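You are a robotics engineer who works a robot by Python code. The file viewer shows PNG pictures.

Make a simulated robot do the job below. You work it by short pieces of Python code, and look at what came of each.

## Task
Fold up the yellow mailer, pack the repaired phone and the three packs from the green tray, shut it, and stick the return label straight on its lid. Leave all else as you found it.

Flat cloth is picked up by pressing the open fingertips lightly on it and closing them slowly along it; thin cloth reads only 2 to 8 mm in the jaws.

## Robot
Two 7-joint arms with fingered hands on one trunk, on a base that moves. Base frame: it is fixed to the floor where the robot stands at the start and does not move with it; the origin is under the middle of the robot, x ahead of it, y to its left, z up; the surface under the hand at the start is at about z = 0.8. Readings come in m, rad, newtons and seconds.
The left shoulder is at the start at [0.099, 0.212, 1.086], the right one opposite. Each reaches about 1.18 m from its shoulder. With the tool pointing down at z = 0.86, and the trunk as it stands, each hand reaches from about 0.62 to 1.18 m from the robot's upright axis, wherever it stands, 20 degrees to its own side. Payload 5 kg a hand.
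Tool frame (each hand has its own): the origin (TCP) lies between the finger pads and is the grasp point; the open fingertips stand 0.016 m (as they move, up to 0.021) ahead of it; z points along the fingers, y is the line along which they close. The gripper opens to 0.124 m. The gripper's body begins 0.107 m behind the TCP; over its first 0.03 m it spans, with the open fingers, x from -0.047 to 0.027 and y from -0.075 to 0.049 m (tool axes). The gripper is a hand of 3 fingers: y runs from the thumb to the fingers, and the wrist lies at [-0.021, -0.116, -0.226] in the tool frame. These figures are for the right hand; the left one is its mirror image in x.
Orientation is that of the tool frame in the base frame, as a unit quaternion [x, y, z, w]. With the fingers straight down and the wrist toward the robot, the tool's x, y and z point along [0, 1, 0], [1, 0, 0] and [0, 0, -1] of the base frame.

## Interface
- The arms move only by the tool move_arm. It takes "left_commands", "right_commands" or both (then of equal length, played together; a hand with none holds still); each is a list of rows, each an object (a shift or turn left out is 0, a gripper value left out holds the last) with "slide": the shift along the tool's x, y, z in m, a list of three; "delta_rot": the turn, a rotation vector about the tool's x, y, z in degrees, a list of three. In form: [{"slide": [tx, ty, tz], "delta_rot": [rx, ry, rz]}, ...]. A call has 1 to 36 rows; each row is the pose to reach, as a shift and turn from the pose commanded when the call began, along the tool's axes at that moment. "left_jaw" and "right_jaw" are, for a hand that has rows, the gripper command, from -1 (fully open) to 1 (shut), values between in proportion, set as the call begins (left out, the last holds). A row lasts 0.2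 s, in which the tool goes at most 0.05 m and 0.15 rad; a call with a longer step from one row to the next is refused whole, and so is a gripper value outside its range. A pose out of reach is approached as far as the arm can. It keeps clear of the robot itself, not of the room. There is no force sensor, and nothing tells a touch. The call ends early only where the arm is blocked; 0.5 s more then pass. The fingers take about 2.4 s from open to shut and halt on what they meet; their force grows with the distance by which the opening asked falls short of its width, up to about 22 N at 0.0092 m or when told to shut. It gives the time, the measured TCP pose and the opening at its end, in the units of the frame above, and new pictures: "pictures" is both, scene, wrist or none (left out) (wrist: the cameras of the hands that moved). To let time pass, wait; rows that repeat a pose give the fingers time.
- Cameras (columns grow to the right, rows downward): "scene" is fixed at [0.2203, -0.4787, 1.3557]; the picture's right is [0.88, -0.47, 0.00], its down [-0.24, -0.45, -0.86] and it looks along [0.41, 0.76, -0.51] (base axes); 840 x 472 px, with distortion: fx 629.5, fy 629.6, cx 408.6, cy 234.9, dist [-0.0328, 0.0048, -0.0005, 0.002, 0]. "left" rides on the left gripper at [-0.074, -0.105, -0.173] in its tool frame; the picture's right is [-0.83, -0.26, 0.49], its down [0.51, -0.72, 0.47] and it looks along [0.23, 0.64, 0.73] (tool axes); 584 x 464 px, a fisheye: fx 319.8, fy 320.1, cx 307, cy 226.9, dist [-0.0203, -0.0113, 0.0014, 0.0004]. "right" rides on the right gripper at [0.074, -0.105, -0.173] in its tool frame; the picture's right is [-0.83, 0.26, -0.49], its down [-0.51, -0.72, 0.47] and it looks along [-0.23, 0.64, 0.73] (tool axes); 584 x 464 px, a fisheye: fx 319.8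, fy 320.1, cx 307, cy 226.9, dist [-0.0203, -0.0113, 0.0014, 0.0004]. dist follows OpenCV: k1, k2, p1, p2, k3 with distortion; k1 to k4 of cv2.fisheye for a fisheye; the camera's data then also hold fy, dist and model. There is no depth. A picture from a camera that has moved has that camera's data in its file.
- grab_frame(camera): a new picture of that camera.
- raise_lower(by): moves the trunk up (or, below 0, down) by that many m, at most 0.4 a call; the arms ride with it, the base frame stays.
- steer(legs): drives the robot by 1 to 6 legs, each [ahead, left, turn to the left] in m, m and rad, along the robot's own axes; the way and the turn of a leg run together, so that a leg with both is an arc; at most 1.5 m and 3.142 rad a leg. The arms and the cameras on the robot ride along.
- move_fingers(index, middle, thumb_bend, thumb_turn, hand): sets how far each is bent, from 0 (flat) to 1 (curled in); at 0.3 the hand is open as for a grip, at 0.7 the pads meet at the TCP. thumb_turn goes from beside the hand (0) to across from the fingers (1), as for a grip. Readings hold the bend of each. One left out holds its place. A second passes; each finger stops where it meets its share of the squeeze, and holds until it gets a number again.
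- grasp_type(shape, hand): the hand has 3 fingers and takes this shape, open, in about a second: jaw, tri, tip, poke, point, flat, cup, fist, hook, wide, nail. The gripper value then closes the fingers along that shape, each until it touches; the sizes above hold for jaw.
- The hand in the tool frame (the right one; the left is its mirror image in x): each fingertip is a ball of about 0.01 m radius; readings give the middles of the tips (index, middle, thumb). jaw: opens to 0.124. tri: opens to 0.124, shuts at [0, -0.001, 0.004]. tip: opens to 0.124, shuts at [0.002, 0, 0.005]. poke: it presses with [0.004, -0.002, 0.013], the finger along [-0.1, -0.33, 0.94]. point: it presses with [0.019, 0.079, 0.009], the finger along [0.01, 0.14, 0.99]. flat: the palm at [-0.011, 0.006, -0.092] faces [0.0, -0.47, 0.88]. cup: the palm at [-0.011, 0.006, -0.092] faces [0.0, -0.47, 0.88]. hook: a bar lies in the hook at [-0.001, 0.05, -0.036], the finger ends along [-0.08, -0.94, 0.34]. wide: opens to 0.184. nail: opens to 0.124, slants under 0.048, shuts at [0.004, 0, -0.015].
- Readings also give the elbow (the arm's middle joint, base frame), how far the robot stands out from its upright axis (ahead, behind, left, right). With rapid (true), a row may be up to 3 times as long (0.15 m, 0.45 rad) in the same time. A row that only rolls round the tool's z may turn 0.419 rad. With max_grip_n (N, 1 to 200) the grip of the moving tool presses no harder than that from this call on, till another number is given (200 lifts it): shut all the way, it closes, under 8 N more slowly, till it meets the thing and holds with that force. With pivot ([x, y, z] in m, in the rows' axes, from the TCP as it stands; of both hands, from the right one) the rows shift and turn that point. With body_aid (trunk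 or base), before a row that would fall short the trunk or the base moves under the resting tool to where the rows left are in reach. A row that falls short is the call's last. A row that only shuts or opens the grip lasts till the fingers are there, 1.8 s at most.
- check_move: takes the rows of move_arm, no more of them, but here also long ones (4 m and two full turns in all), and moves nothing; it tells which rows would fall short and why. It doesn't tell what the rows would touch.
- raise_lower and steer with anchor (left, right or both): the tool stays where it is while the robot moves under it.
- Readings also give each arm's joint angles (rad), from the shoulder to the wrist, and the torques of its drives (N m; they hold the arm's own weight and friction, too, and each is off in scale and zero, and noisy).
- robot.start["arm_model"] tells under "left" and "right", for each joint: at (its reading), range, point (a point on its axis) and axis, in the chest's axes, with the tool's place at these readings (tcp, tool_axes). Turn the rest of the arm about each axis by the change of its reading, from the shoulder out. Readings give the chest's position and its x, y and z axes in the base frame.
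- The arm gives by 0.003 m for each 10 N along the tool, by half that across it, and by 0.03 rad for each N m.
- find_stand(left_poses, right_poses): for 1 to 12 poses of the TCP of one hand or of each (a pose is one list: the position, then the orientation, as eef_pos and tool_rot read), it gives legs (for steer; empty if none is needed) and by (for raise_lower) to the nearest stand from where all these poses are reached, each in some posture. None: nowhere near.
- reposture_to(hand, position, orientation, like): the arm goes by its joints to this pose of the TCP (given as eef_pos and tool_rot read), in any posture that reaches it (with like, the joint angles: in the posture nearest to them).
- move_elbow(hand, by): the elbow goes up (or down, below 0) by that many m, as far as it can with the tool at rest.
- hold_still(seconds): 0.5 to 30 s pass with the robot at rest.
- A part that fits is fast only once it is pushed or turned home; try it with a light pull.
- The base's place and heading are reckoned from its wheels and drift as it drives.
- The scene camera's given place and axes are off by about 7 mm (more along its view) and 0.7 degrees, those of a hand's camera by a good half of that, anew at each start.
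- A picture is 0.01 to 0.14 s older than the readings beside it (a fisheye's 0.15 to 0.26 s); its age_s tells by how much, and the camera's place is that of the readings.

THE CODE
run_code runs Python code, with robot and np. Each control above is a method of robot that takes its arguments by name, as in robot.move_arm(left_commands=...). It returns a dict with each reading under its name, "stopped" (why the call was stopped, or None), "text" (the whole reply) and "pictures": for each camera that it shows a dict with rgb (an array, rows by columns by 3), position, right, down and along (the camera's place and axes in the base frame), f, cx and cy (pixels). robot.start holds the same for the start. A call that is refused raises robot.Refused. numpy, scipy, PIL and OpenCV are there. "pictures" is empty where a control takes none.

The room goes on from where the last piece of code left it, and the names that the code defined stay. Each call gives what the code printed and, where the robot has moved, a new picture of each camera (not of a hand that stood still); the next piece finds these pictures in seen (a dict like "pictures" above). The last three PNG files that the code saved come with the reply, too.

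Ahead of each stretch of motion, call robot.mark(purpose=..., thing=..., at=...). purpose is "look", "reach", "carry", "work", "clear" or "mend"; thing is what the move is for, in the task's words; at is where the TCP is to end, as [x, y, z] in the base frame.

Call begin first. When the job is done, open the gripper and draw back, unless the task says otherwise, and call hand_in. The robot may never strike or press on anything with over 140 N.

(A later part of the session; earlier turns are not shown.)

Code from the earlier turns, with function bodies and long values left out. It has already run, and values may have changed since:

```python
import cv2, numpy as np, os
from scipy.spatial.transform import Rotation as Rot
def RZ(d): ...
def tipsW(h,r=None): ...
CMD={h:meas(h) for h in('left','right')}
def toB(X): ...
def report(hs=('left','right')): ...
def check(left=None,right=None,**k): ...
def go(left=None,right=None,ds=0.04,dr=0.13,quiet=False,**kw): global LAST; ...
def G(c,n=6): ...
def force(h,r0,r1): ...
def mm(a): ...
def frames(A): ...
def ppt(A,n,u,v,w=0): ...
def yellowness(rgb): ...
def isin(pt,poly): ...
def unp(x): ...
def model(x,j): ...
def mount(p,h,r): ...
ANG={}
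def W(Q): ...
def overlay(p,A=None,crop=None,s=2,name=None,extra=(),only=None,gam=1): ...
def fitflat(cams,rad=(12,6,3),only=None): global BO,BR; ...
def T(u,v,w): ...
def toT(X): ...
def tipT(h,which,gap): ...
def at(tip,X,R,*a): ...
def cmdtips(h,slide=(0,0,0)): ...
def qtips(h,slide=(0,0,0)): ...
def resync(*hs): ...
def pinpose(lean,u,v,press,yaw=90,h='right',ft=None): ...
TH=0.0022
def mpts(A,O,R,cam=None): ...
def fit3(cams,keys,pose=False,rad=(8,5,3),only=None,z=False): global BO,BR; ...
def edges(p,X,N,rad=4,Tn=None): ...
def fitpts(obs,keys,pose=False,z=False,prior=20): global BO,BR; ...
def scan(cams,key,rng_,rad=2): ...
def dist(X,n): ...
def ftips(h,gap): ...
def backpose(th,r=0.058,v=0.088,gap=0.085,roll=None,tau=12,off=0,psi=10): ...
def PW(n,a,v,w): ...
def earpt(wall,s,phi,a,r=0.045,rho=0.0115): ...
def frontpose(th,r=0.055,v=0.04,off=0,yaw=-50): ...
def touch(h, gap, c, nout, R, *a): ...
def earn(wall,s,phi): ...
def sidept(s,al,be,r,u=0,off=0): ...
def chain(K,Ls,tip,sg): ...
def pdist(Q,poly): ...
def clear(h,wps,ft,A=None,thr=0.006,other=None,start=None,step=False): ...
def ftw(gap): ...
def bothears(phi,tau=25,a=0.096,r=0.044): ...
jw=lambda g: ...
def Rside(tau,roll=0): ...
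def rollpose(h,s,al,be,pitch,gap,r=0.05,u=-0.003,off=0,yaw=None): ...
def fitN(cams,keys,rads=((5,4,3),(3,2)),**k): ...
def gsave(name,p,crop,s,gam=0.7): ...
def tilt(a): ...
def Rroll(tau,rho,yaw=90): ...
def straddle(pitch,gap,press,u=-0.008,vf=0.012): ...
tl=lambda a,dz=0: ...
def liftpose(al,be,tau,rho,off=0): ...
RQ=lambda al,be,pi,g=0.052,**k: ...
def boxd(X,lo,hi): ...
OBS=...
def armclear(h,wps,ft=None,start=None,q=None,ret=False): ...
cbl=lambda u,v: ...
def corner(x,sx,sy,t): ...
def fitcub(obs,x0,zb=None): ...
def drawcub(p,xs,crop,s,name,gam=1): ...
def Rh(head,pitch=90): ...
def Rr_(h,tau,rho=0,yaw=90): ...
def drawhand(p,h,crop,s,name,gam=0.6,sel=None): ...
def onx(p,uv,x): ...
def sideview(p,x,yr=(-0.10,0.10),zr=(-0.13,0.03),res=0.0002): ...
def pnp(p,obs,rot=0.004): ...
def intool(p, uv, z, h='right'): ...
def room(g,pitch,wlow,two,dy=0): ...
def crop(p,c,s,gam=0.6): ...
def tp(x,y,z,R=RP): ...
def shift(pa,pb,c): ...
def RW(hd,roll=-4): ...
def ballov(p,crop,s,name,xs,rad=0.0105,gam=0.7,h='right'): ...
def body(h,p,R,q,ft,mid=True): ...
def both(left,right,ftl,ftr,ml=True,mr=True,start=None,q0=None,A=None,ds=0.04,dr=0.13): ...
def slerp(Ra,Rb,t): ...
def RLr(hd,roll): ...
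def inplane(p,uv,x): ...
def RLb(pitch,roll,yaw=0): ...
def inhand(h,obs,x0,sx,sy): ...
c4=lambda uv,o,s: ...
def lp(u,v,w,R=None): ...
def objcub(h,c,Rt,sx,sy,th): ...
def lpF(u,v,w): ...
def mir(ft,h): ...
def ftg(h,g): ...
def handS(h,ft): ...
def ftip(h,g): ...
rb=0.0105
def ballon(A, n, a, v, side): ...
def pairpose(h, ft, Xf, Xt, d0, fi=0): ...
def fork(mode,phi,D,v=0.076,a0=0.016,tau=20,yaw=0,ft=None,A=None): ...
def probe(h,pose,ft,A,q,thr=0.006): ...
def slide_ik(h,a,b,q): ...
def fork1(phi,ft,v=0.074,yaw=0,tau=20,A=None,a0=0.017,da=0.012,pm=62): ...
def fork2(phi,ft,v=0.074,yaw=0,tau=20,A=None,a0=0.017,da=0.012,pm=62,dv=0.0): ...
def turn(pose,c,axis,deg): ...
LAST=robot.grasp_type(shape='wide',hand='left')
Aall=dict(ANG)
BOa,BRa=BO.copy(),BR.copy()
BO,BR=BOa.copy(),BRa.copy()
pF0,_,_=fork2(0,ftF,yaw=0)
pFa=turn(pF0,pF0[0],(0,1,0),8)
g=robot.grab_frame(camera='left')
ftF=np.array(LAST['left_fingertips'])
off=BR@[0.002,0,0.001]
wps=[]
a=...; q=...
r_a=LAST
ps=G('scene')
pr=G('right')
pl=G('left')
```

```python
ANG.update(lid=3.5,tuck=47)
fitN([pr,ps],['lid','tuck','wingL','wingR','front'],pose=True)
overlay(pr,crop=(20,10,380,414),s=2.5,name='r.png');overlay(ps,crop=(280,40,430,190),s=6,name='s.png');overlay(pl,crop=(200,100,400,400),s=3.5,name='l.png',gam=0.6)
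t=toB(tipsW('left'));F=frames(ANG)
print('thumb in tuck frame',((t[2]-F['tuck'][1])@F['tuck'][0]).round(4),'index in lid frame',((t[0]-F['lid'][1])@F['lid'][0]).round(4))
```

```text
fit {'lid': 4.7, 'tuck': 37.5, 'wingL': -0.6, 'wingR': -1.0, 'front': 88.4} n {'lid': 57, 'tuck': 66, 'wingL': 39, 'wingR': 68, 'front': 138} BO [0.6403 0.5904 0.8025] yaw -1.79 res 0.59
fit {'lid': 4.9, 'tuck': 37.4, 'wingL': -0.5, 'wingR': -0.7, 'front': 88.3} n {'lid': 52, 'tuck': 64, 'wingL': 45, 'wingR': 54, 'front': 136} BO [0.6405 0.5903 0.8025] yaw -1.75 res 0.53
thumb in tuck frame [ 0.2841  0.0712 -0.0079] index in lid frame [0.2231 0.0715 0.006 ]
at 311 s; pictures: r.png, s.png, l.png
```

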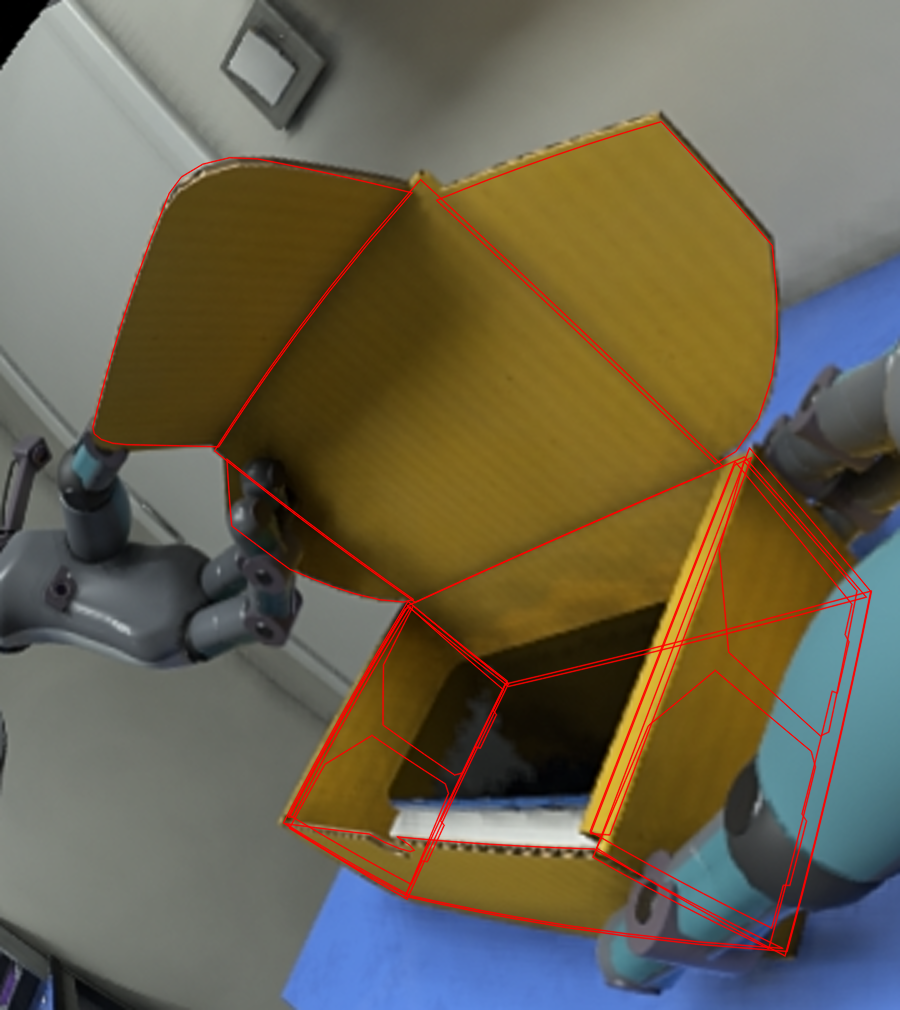

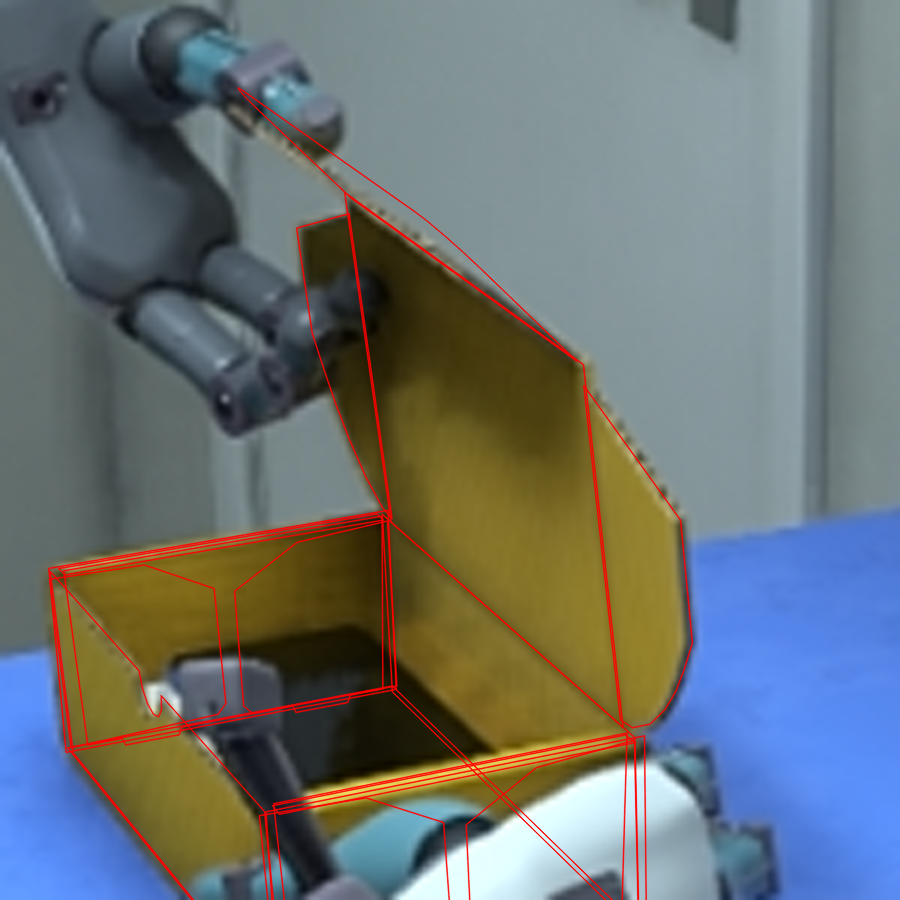

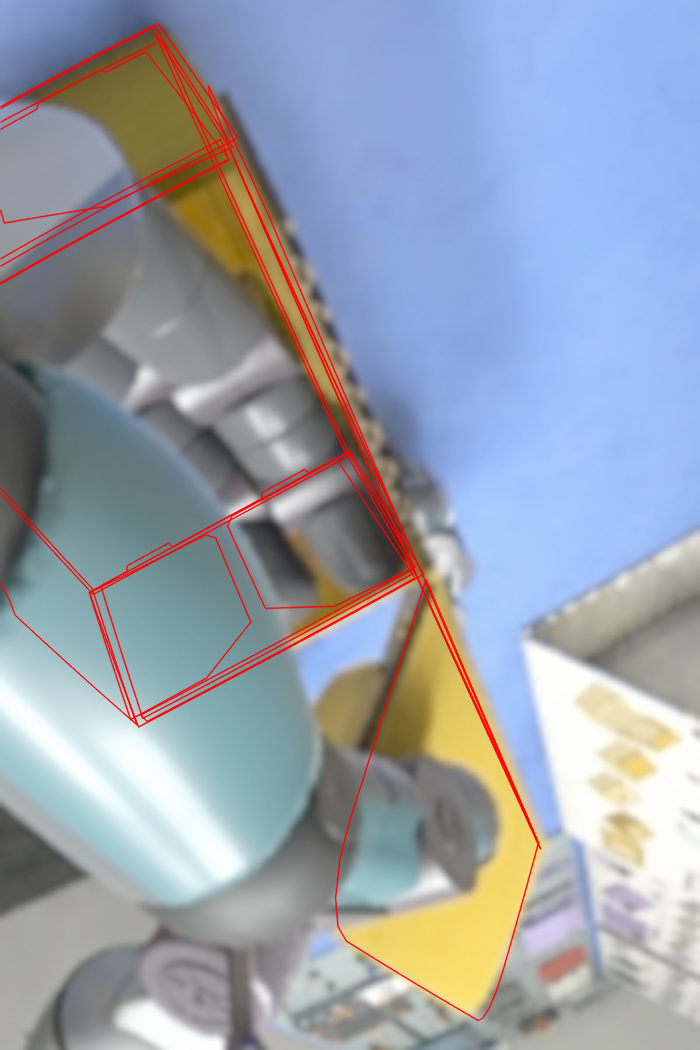

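```python
BO,BR=np.array([0.640,0.5885,0.8025]),RZ(-1.4)
ANG.update(lid=4.2,tuck=43,wingL=0,wingR=0,front=89.5)
ftn=np.array(LAST['left_fingertips']);Tt=toB(tipsW('left'))[2];F=frames(ANG);Tl=(Tt-F['tuck'][1])@F['tuck'][0];print(Tl)
pc,Rc=CMD['left'];Tc=pc+Rc@ftn[2];A43=dict(ANG)
def tuckpose(phi,lid,roll):
    A=dict(A43);A.update(tuck=phi,lid=lid);dd=-0.0105*np.radians(phi-43+lid-4.2-roll)*0.7
    X=W(ppt(A,'tuck',Tl[0]+dd,Tl[1],Tl[2]))-W(Tt)+Tc
    R=Rot.from_rotvec(np.radians(-roll)*BR[:,1]).as_matrix()@Rc
    return (X-R@ftn[2],R),A
q=np.array(LAST['left_joint angles']);wps=[]
for phi,lid,roll in((55,4.5,2.5),(67,5,4),(80,5.5,5),(93,6,5),(106,6,5)):
    pose,A=tuckpose(phi,lid,roll);q,m,out=probe('left',pose,ftn,A,q,0.008);print(phi,toB(pose[0]+pose[1]@ftn[2]).round(4),m,out);wps.append(pose+(0.004,))
go(left=wps[:3],dr=0.07)
print(LAST['left_fingertips'],force('left',r_a,LAST),force('right',r_a,LAST))
ps=G('scene');pr=G('right');pl=G('left')
ANG.update(tuck=75,lid=6)
fitN([pr,ps],['lid','tuck'])
overlay(pr,crop=(20,10,380,414),s=2.5,name='r.png');overlay(ps,crop=(280,40,430,190),s=6,name='s.png');
```

```text
[ 0.2837  0.0729 -0.0103]
55 [0.0279 0.073  0.2087] m 0.48 e 0.000 [(-4, 'thumbtip', 'tuck'), (-2, 'indextip', 'lid'), (0, 'index2', 'lid'), (0, 'thumb2', 'tuck'), (1, 'index2', 'wingL'), (3, 'indextip', 'wingL'), (6, 'index1', 'wingL')]
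67 [0.0235 0.073  0.2025] m 0.48 e 0.000 [(-4, 'thumbtip', 'tuck'), (0, 'indextip', 'lid'), (1, 'thumb2', 'tuck'), (2, 'index2', 'lid'), (4, 'index2', 'wingL'), (5, 'indextip', 'wingL'), (8, 'index1', 'wingL')]
80 [0.0206 0.073  0.1955] m 0.49 e 0.000 [(-5, 'thumbtip', 'tuck'), (2, 'indextip', 'lid'), (3, 'thumb2', 'tuck'), (4, 'index2', 'lid'), (5, 'index2', 'wingL'), (7, 'indextip', 'wingL')]
93 [0.0194 0.073  0.1887] m 0.49 e 0.000 [(-5, 'thumbtip', 'tuck'), (3, 'indextip', 'lid'), (4, 'thumb2', 'tuck'), (5, 'index2', 'lid'), (7, 'index2', 'wingL'), (8, 'indextip', 'wingL')]
106 [0.0207 0.073  0.1828] m 0.50 e 0.000 [(-5, 'thumbtip', 'tuck'), (3, 'indextip', 'lid'), (4, 'middle1', 'outL'), (4, 'middle1', 'stripL'), (4, 'middle2', 'outL'), (4, 'middle2', 'stripL'), (5, 'index2', 'lid'), (5, 'thumb2', 'tuck'), (6, 'index2', 'wingL'), (6, 'middle1', 'inL'), (6, 'middle2', 'inL'), (7, 'indextip', 'wingL')]
t 312.5 stopped: None
left tcp [0.664  0.6633 0.9685] B [0.0222 0.0754 0.166 ] err mm [-2.3 -0.1  4.2] rot err deg [-0.21 -0.07 -0.31] gap 0.0411 bend [0.59, 0.58, 0.55, 1.0]
   tipsB [[0.0367, 0.0725, 0.1417], [0.0149, 0.0652, 0.1348], [0.0145, 0.0727, 0.2014]] q [1.948, 0.918, -1.318, 1.899, 1.765, -0.672, 2.506] tau [20.41, 3.4, 24.7, -0.17, -0.41, -0.06, -0.14] elbow [0.2831, 1.2195, 1.0173]
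[[-0.0075, 0.0271, 0.0042], [0.0164, 0.0289, 0.0051], [0.0001, -0.0361, 0.0039]] [ 5.6  0.4 -9.8] [-0.5 -2.6  1.4]
fit {'lid': 9.0, 'tuck': 69.6} n {'lid': 62, 'tuck': 100} BO [0.64   0.5885 0.8025] yaw -1.40 res 0.78
fit {'lid': 9.1, 'tuck': 69.6} n {'lid': 58, 'tuck': 97} BO [0.64   0.5885 0.8025] yaw -1.40 res 0.71
at 312 s; pictures: scene, left, r.png, s.png
```

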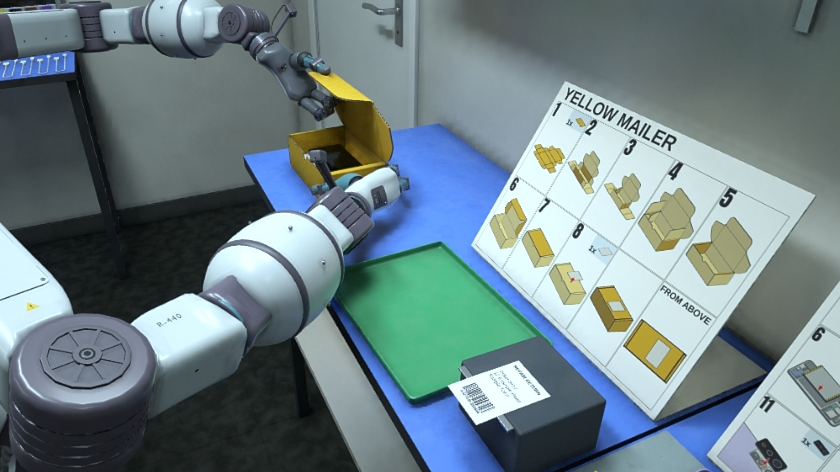

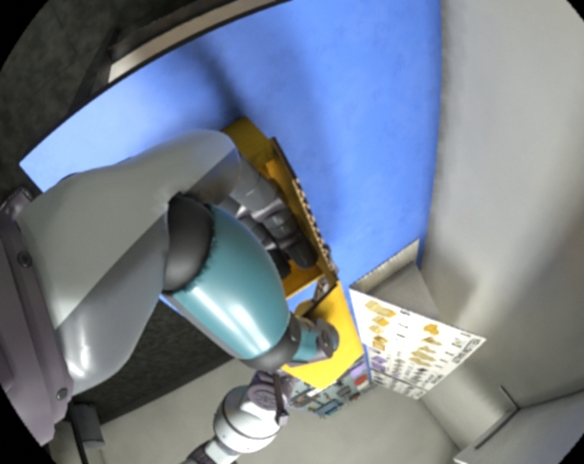

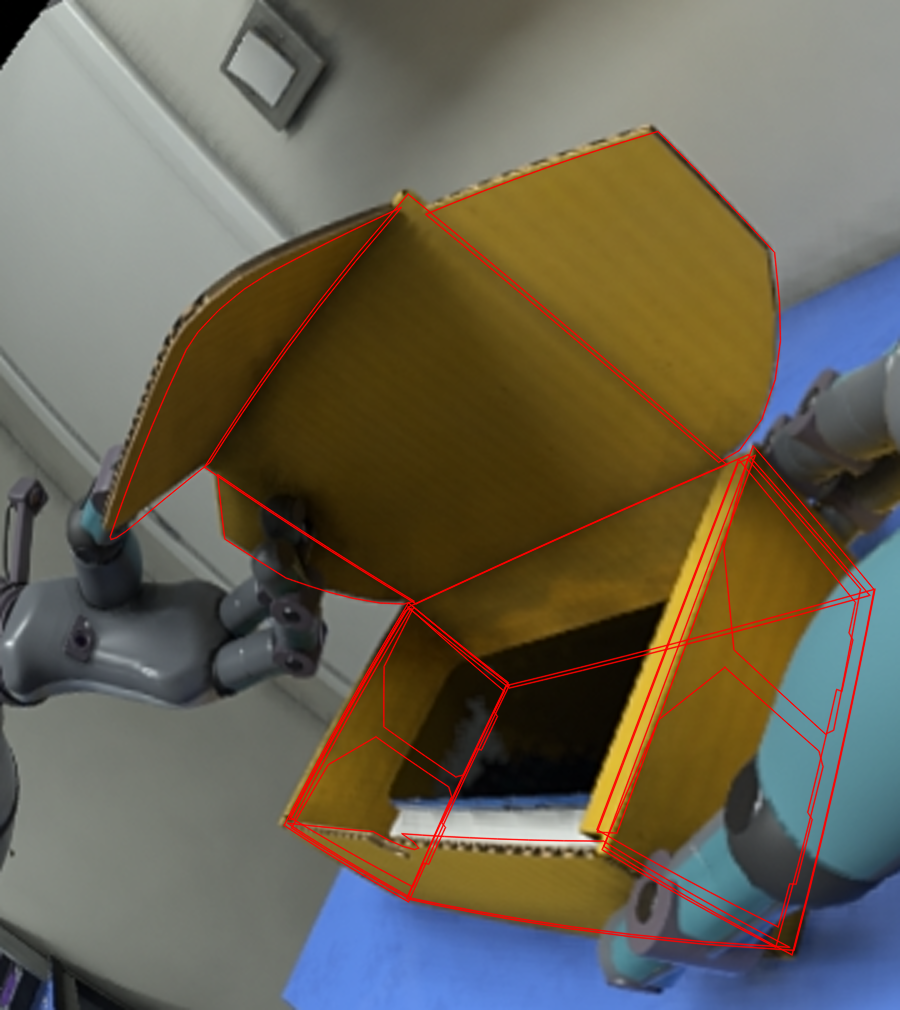

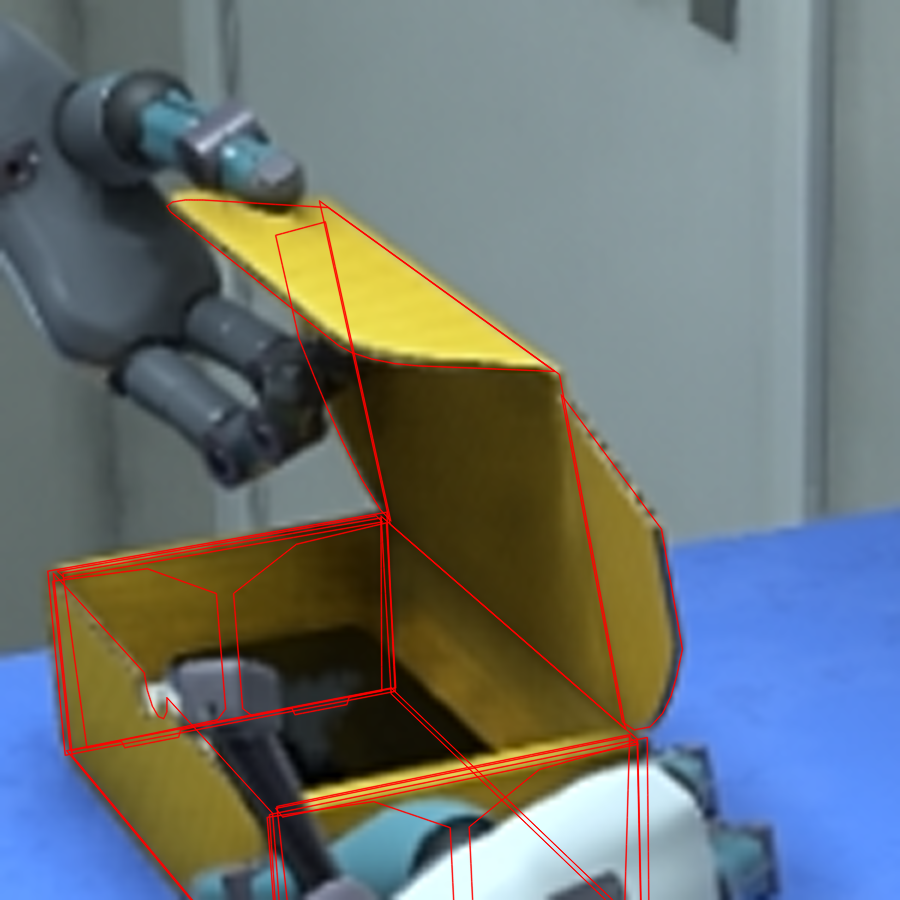

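```python
import inspect
print(rb,TH)
for w in wps: print(toB(w[0]).round(4))
```

```text
0.0105 0.0022
[0.0303 0.0755 0.1748]
[0.0268 0.0755 0.1687]
[0.0245 0.0755 0.1618]
[0.0233 0.0755 0.155 ]
[0.0246 0.0755 0.149 ]
at 312 s; pictures: none, as the robot has not moved
```

```python
ps=G('scene');pl=G('left');pr=G('right')
overlay(ps,crop=(150,0,600,330),s=2.4,name='s.png',gam=0.8)
overlay(pl,s=2,name='l.png',gam=0.7)
overlay(pr,s=2,name='r.png',gam=0.7)
report()
```

```text
t 312.5 stopped: None
left tcp [0.664  0.6633 0.9685] B [0.0222 0.0754 0.166 ] err mm [-2.3 -0.1  4.2] rot err deg [-0.21 -0.07 -0.31] gap 0.0411 bend [0.59, 0.58, 0.55, 1.0]
   tipsB [[0.0367, 0.0725, 0.1417], [0.0149, 0.0652, 0.1348], [0.0145, 0.0727, 0.2014]] q [1.948, 0.918, -1.318, 1.899, 1.765, -0.672, 2.506] tau [20.41, 3.4, 24.7, -0.17, -0.41, -0.06, -0.14] elbow [0.2831, 1.2195, 1.0173]
right tcp [0.632  0.4922 0.8409] B [-0.0056 -0.0965  0.0384] err mm [-0.6  0.6  3.4] rot err deg [ 0.07 -0.29 -0.1 ] gap 0.1216 bend [0.27, 0.29, 0.33, 0.97]
   tipsB [[0.0744, -0.0923, 0.0473], [0.0695, -0.0975, 0.0232], [-0.072, -0.093, 0.0369]] q [1.449, 1.136, -1.061, 1.902, 1.934, -0.255, 0.621] tau [27.86, 20.51, 15.17, 3.59, 0.22, 0.69, -0.38] elbow [0.156, 0.0162, 0.943]
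at 312 s; pictures: s.png, l.png, r.png
```

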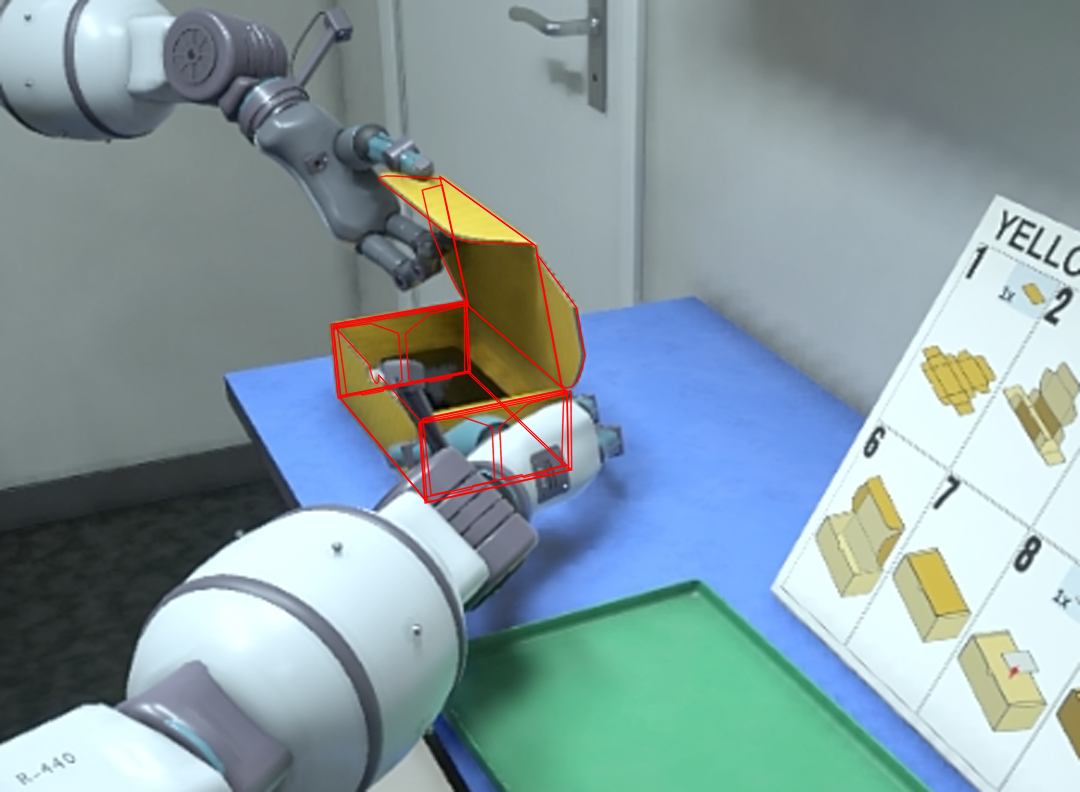

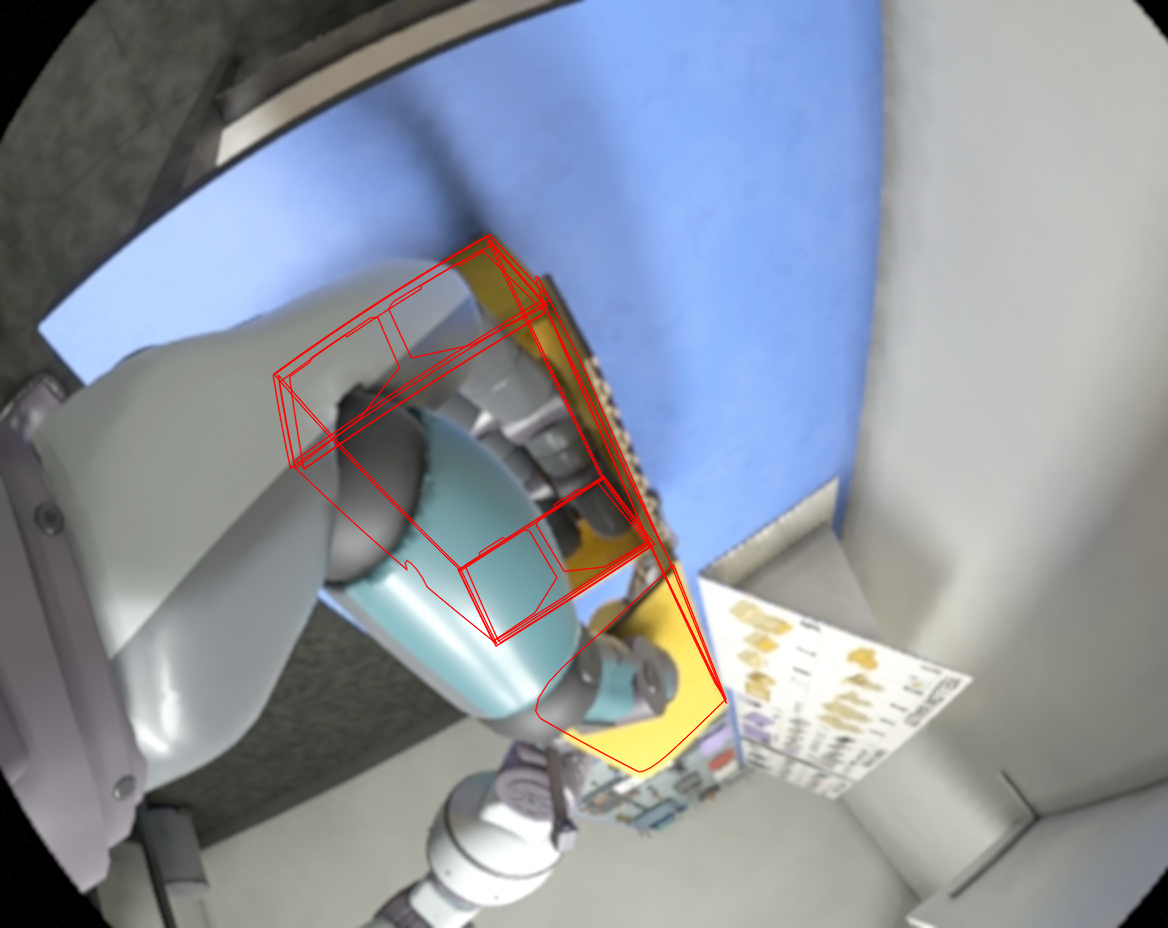

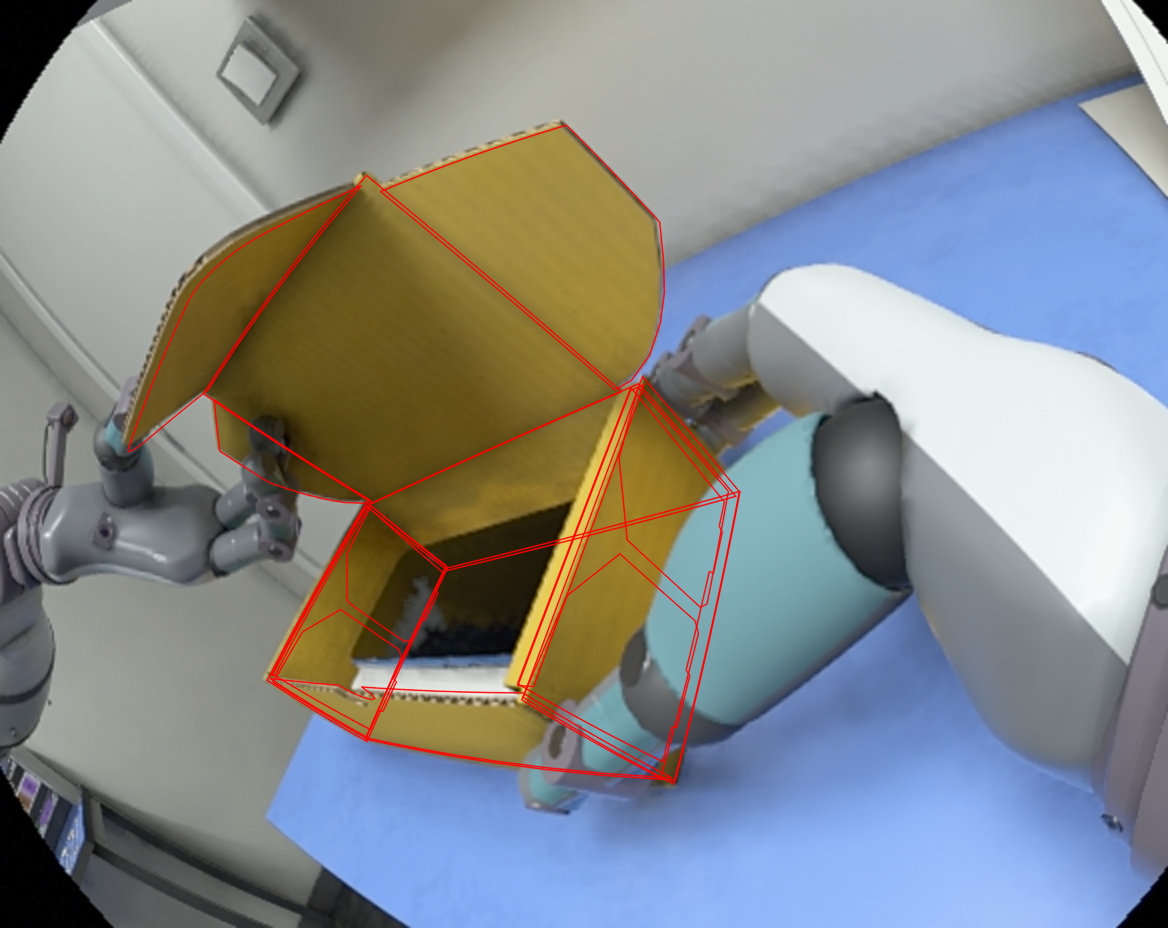

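```python
ftl=np.array(LAST['left_fingertips']);ftr=np.array(LAST['right_fingertips'])
q=np.array(LAST['left_joint angles'])
for w,(phi,lid) in zip(wps[3:],[(83,10),(96,11)]):
    A=dict(ANG);A.update(tuck=phi,lid=lid)
    q,m,o=probe('left',w,ftl,A,q,0.012);print(m,o)
r0=LAST
robot.mark(purpose='work',thing='mailer tuck flap',at=wps[3][0].tolist())
go(left=[wps[3]+(0.008,)])
print(force('left',r0,LAST))
ps=G('scene');pl=G('left');pr=G('right')
ANG['tuck']=83
fitN([ps,pr],['lid','tuck'],rads=((8,6,4),(3,2)),pose=False)
print(ANG)
overlay(ps,crop=(150,0,600,330),s=2.4,name='s.png',gam=0.8)
overlay(pr,s=2,name='r.png',gam=0.7)
```

```text
m 0.49 e 0.000 [(-5, 'thumbtip', 'tuck'), (-1, 'indextip', 'lid'), (2, 'index2', 'lid'), (3, 'thumb2', 'tuck'), (4, 'index2', 'wingL'), (5, 'indextip', 'wingL'), (8, 'index1', 'wingL'), (11, 'middle1', 'outL'), (11, 'middle1', 'stripL'), (11, 'middle2', 'outL'), (11, 'middle2', 'stripL')]
m 0.50 e 0.000 [(-6, 'thumbtip', 'tuck'), (-2, 'indextip', 'lid'), (1, 'index2', 'lid'), (3, 'index2', 'wingL'), (3, 'thumb2', 'tuck'), (4, 'indextip', 'wingL'), (5, 'middle1', 'outL'), (5, 'middle1', 'stripL'), (5, 'middle2', 'outL'), (5, 'middle2', 'stripL'), (7, 'middle1', 'inL'), (7, 'middle2', 'inL'), (8, 'index1', 'wingL'), (8, 'thumbtip', 'lid')]
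t 313.4 stopped: None
left tcp [0.6627 0.664  0.9617] B [0.0208 0.076  0.1592] err mm [-2.5  0.5  4.2] rot err deg [-0.43 -0.35 -0.24] gap 0.0415 bend [0.56, 0.57, 0.56, 1.0]
   tipsB [[0.0362, 0.0729, 0.1322], [0.0143, 0.0666, 0.1249], [0.0136, 0.0736, 0.1924]] q [1.962, 0.923, -1.347, 1.906, 1.772, -0.644, 2.499] tau [20.91, 3.5, 24.96, 0.27, -0.22, -0.32, -0.11] elbow [0.2805, 1.2221, 1.0179]
[-1.9  1.   0.6]
fit {'lid': 9.1, 'tuck': 89.4} n {'lid': 87, 'tuck': 98} BO [0.64   0.5885 0.8025] yaw -1.40 res 0.87
fit {'lid': 9.1, 'tuck': 90.3} n {'lid': 55, 'tuck': 110} BO [0.64   0.5885 0.8025] yaw -1.40 res 0.63
{'back': np.float64(90.58434115445996), 'lid': np.float64(9.076270195855987), 'tuck': np.float64(90.3298296101161), 'earBL': 89, 'front': 89.5, 'earFL': 89, 'outL': 90, 'stripL': 90, 'inL': 90, 'earFR': 89, 'earBR': 89, 'outR': 90, 'stripR': 90, 'inR': 90, 'wingL': 0, 'wingR': 0}
at 314 s; pictures: scene, left, s.png, r.png
```

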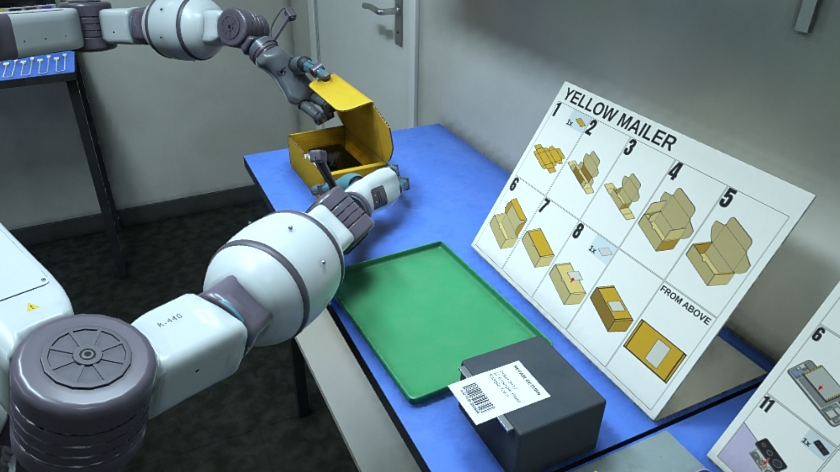

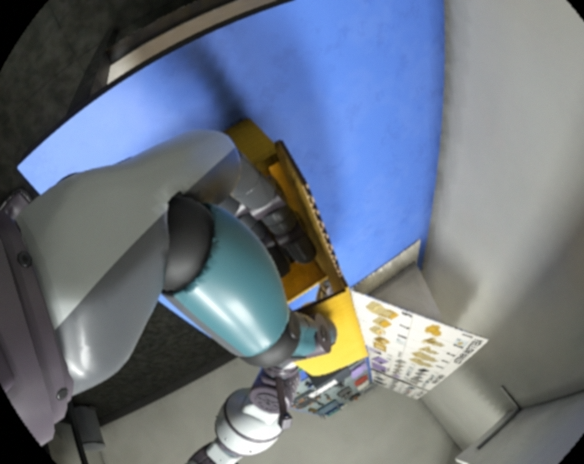

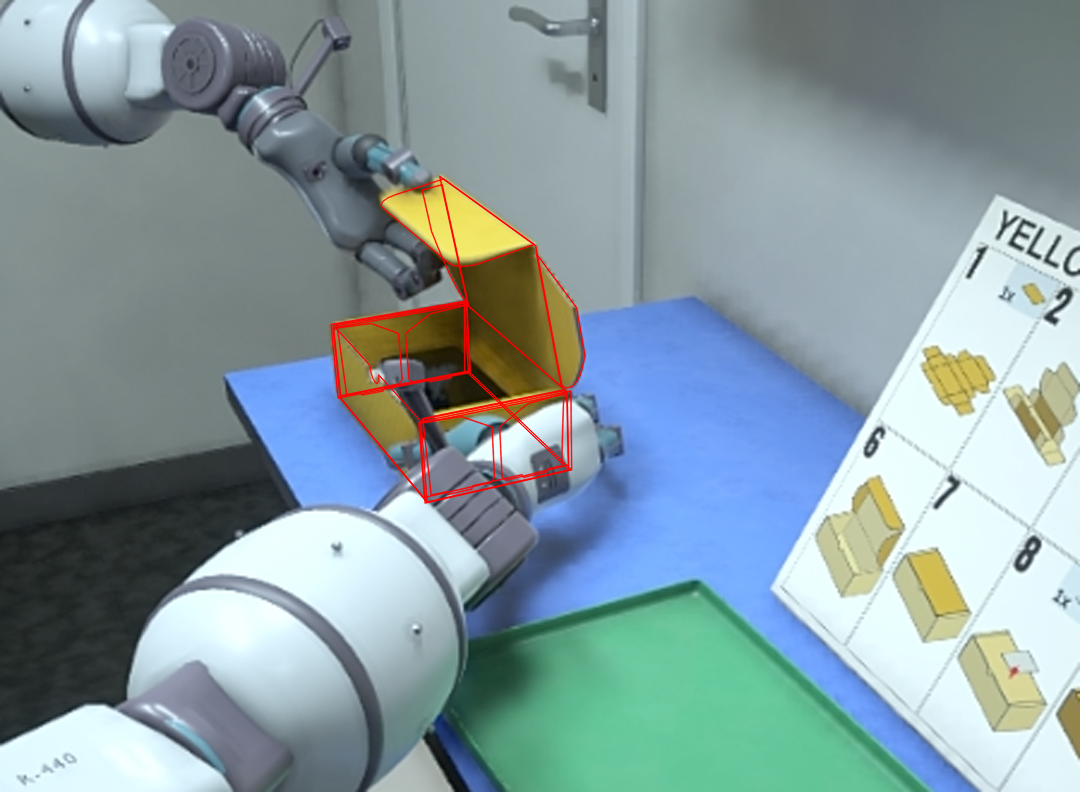

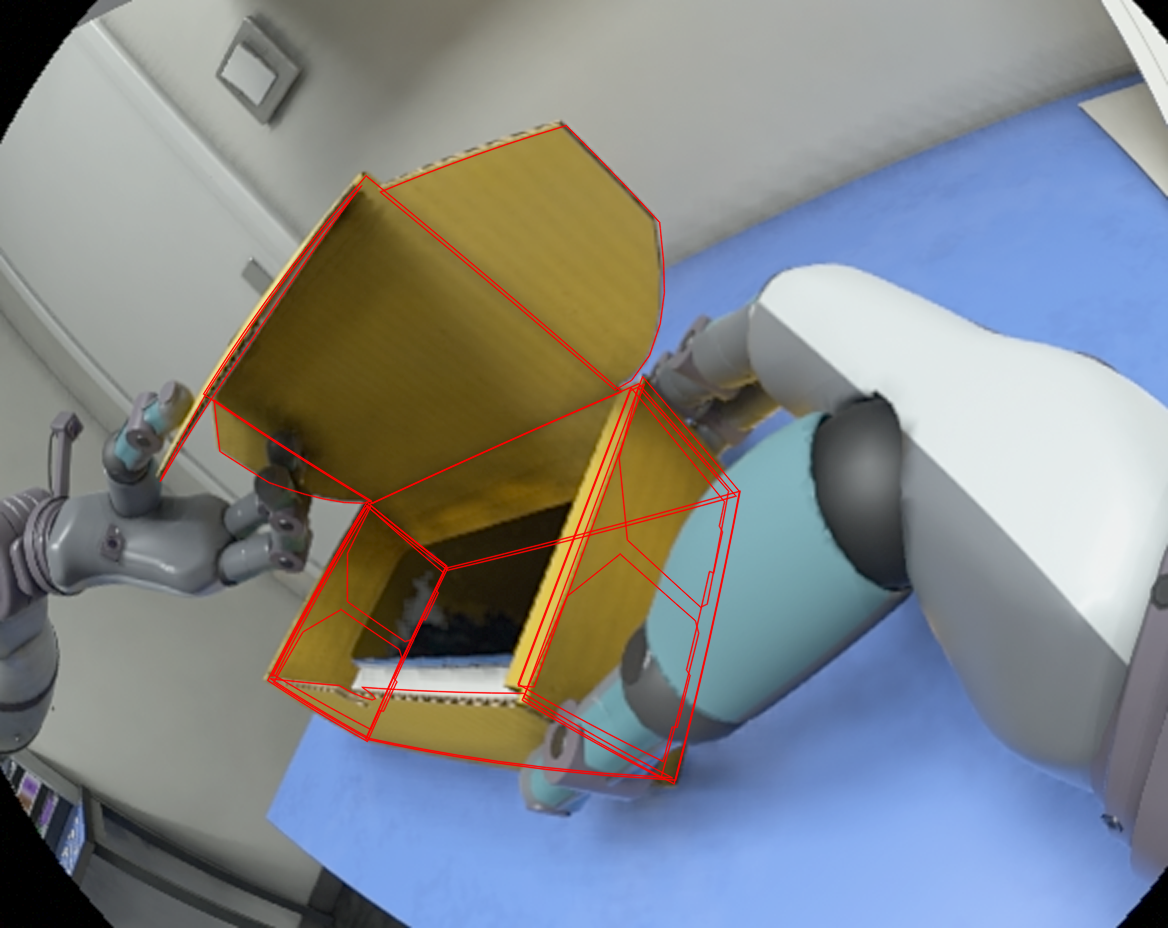

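```python
def mixp(a,b,t): return (a[0]*(1-t)+b[0]*t, Rot.from_rotvec(t*Rot.from_matrix(b[1]@a[1].T).as_rotvec()).as_matrix()@a[1])
w4=mixp(wps[3],wps[4],0.65)
robot.mark(purpose='work',thing='mailer tuck flap',at=w4[0].tolist())
go(left=[w4+(0.008,)])
pr=G('right');ps=G('scene');ANG['tuck']=100
fitN([ps,pr],['lid','tuck'],rads=((8,6,4),(3,2)),pose=False)
overlay(pr,s=1.6,name='r0.png',gam=0.7)
up=(wps[0][0]+BR@np.array([0.002,0,0.006]),wps[0][1])
robot.mark(purpose='clear',thing='mailer tuck flap',at=up[0].tolist())
go(left=[wps[2]+(0.015,),wps[0]+(0.015,),up+(0.015,)])
pr=G('right');ps=G('scene');ANG['tuck']=55;ANG['lid']=6
overlay(ps,crop=(150,0,600,330),s=2.4,name='s.png',gam=0.8)
overlay(pr,s=2,name='r.png',gam=0.7)
```

```text
t 314.7 stopped: None
left tcp [0.6638 0.663  0.9577] B [0.022  0.0751 0.1552] err mm [-2.2 -0.4  4.1] rot err deg [-0.27 -0.33 -0.22] gap 0.0399 bend [0.56, 0.57, 0.57, 1.0]
   tipsB [[0.0373, 0.072, 0.1282], [0.0155, 0.0658, 0.1209], [0.0161, 0.0725, 0.1856]] q [1.957, 0.922, -1.349, 1.901, 1.766, -0.642, 2.496] tau [21.76, 2.77, 25.25, 0.76, -0.3, -0.2, -0.18] elbow [0.2805, 1.2177, 1.0183]
fit {'lid': 8.6, 'tuck': 101.0} n {'lid': 106, 'tuck': 138} BO [0.64   0.5885 0.8025] yaw -1.40 res 0.87
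fit {'lid': 8.6, 'tuck': 101.0} n {'lid': 98, 'tuck': 143} BO [0.64   0.5885 0.8025] yaw -1.40 res 0.75
t 317.7 stopped: None
left tcp [0.6753 0.662  0.9811] B [0.0335 0.0743 0.1786] err mm [ 1.2 -1.2 -2.2] rot err deg [ 0.12  0.11 -0.18] gap 0.041 bend [0.56, 0.57, 0.57, 1.0]
   tipsB [[0.0489, 0.0714, 0.1515], [0.0252, 0.0653, 0.1446], [0.0277, 0.0717, 0.2115]] q [1.993, 0.899, -1.325, 1.864, 1.815, -0.721, 2.52] tau [23.63, 1.79, 31.79, 0.93, 0.19, 1.68, -0.32] elbow [0.2916, 1.2132, 1.0262]
at 318 s; pictures: scene, left, r0.png, s.png, r.png
```

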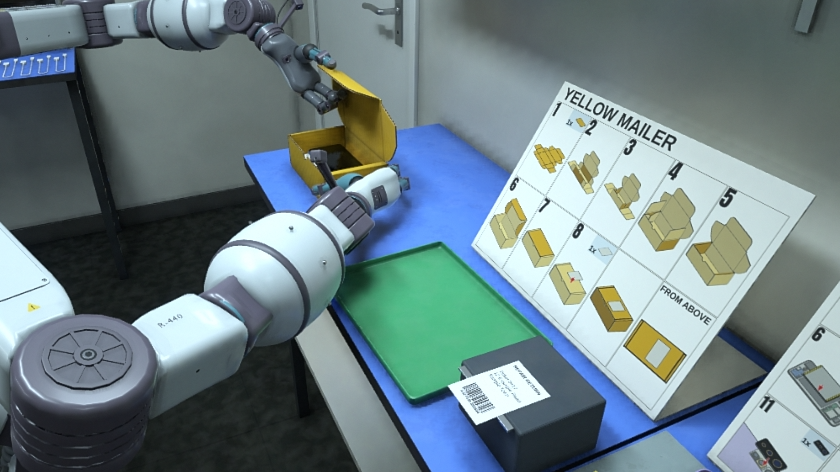

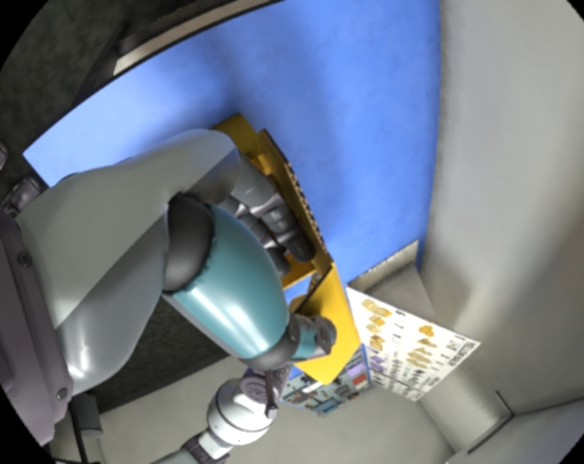

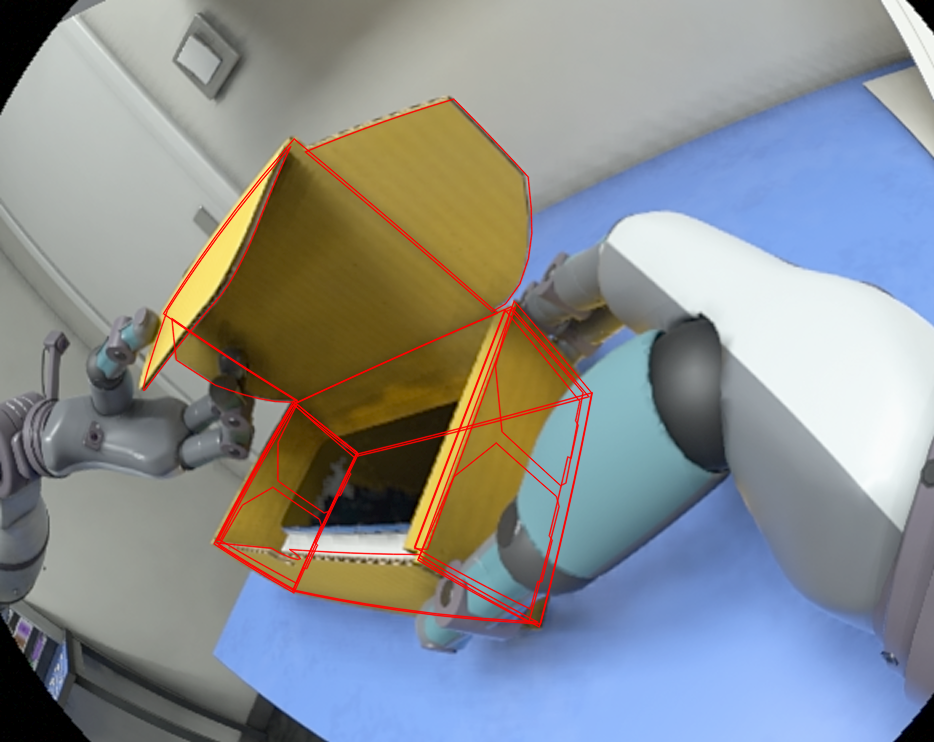

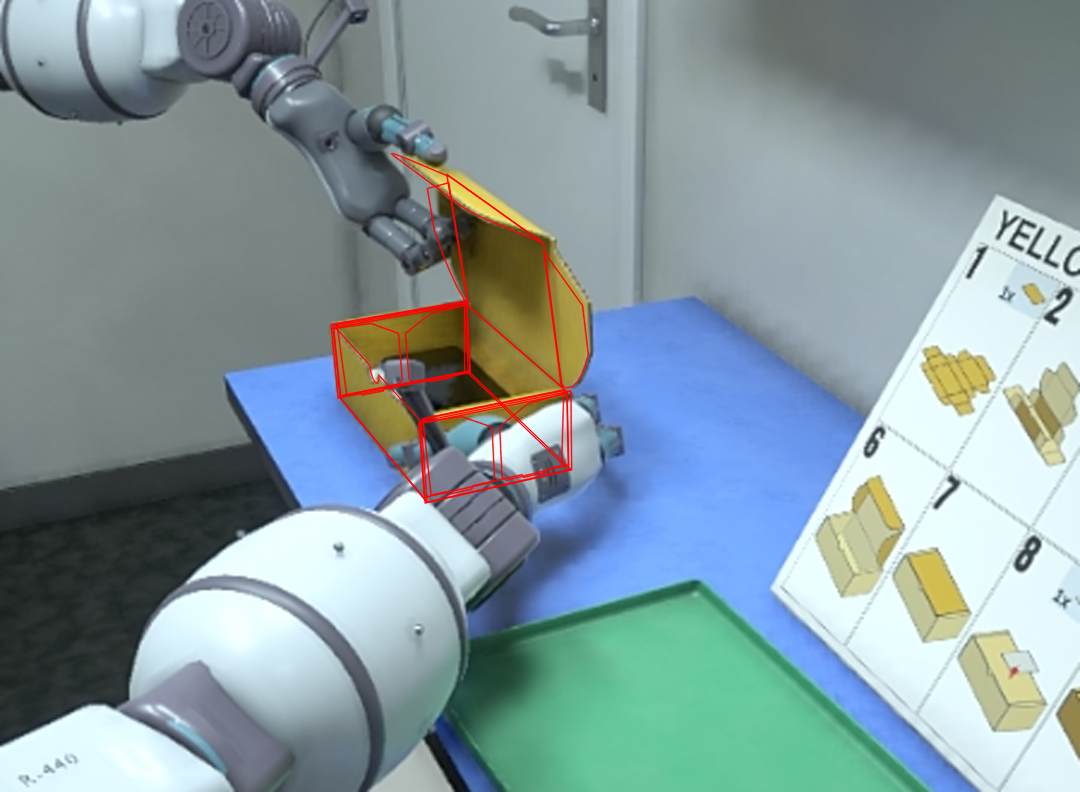

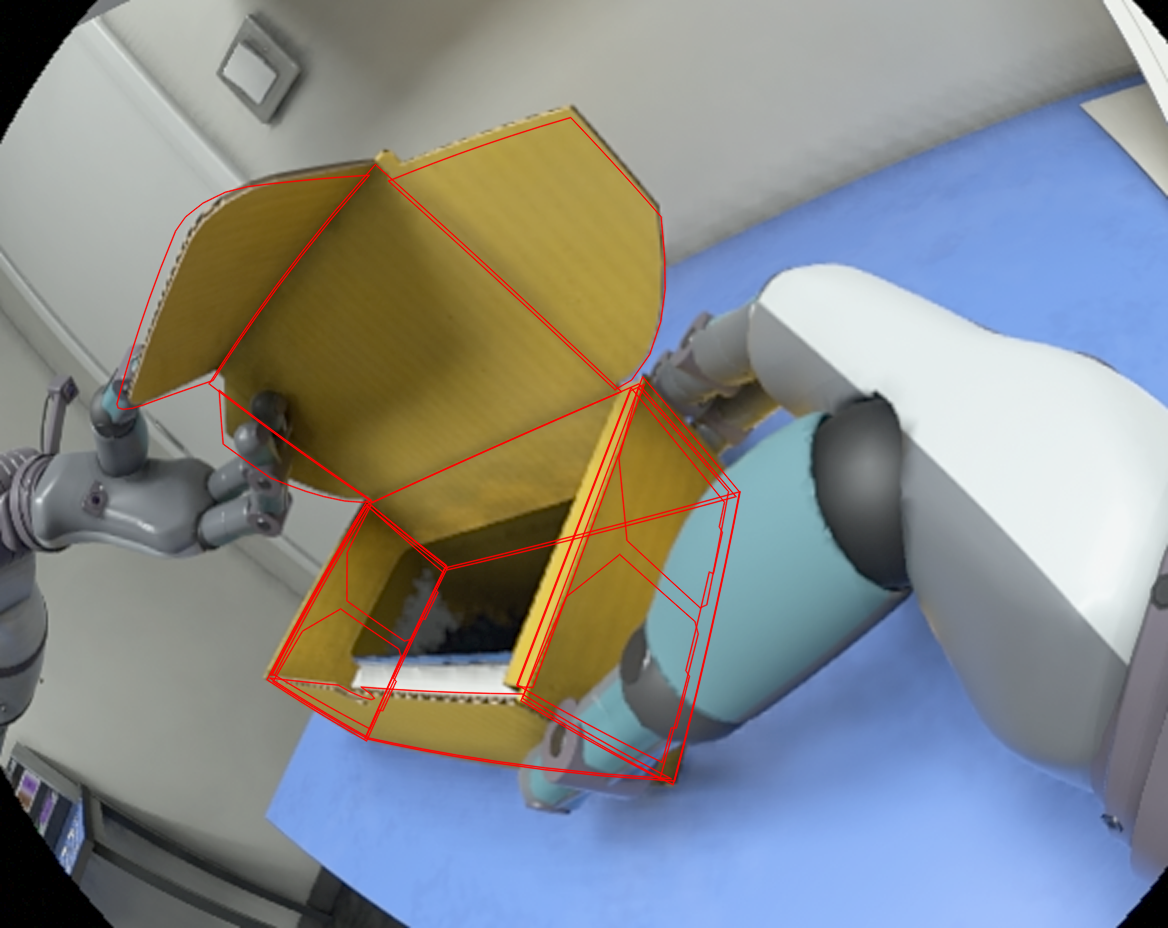

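```python
ANG['tuck']=61;ANG['lid']=3
pl=G('left')
fitN([ps,pr],['lid','tuck'],rads=((6,5,4),(3,2)),pose=False)
ftl=np.array(LAST['left_fingertips']);q=np.array(LAST['left_joint angles'])
print(ftl, probe('left',CMD['left'],ftl,ANG,q,0.012)[1:])
print(np.round(BR.T@CMD['left'][1],2))
print(np.round(BR.T@Rr_('left',20),2))
for g in(0.016,0.038,0.06): print(g,ftg('left',g).round(4).tolist())
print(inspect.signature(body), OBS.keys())
for n in ['handpts','ftw','fingers']:
    print(n, n in globals())
overlay(pr,s=2,name='r.png',gam=0.7)
```

```text
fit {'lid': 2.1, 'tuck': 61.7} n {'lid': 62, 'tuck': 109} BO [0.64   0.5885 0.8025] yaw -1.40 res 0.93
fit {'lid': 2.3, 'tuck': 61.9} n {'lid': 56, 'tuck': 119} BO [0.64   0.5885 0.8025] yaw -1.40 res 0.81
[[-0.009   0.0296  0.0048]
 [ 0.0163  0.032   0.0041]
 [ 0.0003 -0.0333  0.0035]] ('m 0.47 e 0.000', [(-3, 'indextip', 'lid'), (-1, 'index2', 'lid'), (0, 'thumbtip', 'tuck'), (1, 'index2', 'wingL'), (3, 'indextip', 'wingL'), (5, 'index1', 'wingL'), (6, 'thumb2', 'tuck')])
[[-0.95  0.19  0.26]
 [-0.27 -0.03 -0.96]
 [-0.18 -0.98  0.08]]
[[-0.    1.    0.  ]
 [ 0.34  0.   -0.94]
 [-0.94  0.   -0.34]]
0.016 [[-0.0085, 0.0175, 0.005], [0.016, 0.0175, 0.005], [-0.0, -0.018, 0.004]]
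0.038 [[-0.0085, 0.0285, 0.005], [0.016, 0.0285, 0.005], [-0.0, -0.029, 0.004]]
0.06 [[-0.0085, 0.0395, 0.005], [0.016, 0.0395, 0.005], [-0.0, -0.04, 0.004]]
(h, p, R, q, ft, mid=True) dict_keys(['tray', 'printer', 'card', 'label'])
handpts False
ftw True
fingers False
at 318 s; pictures: r.png
```

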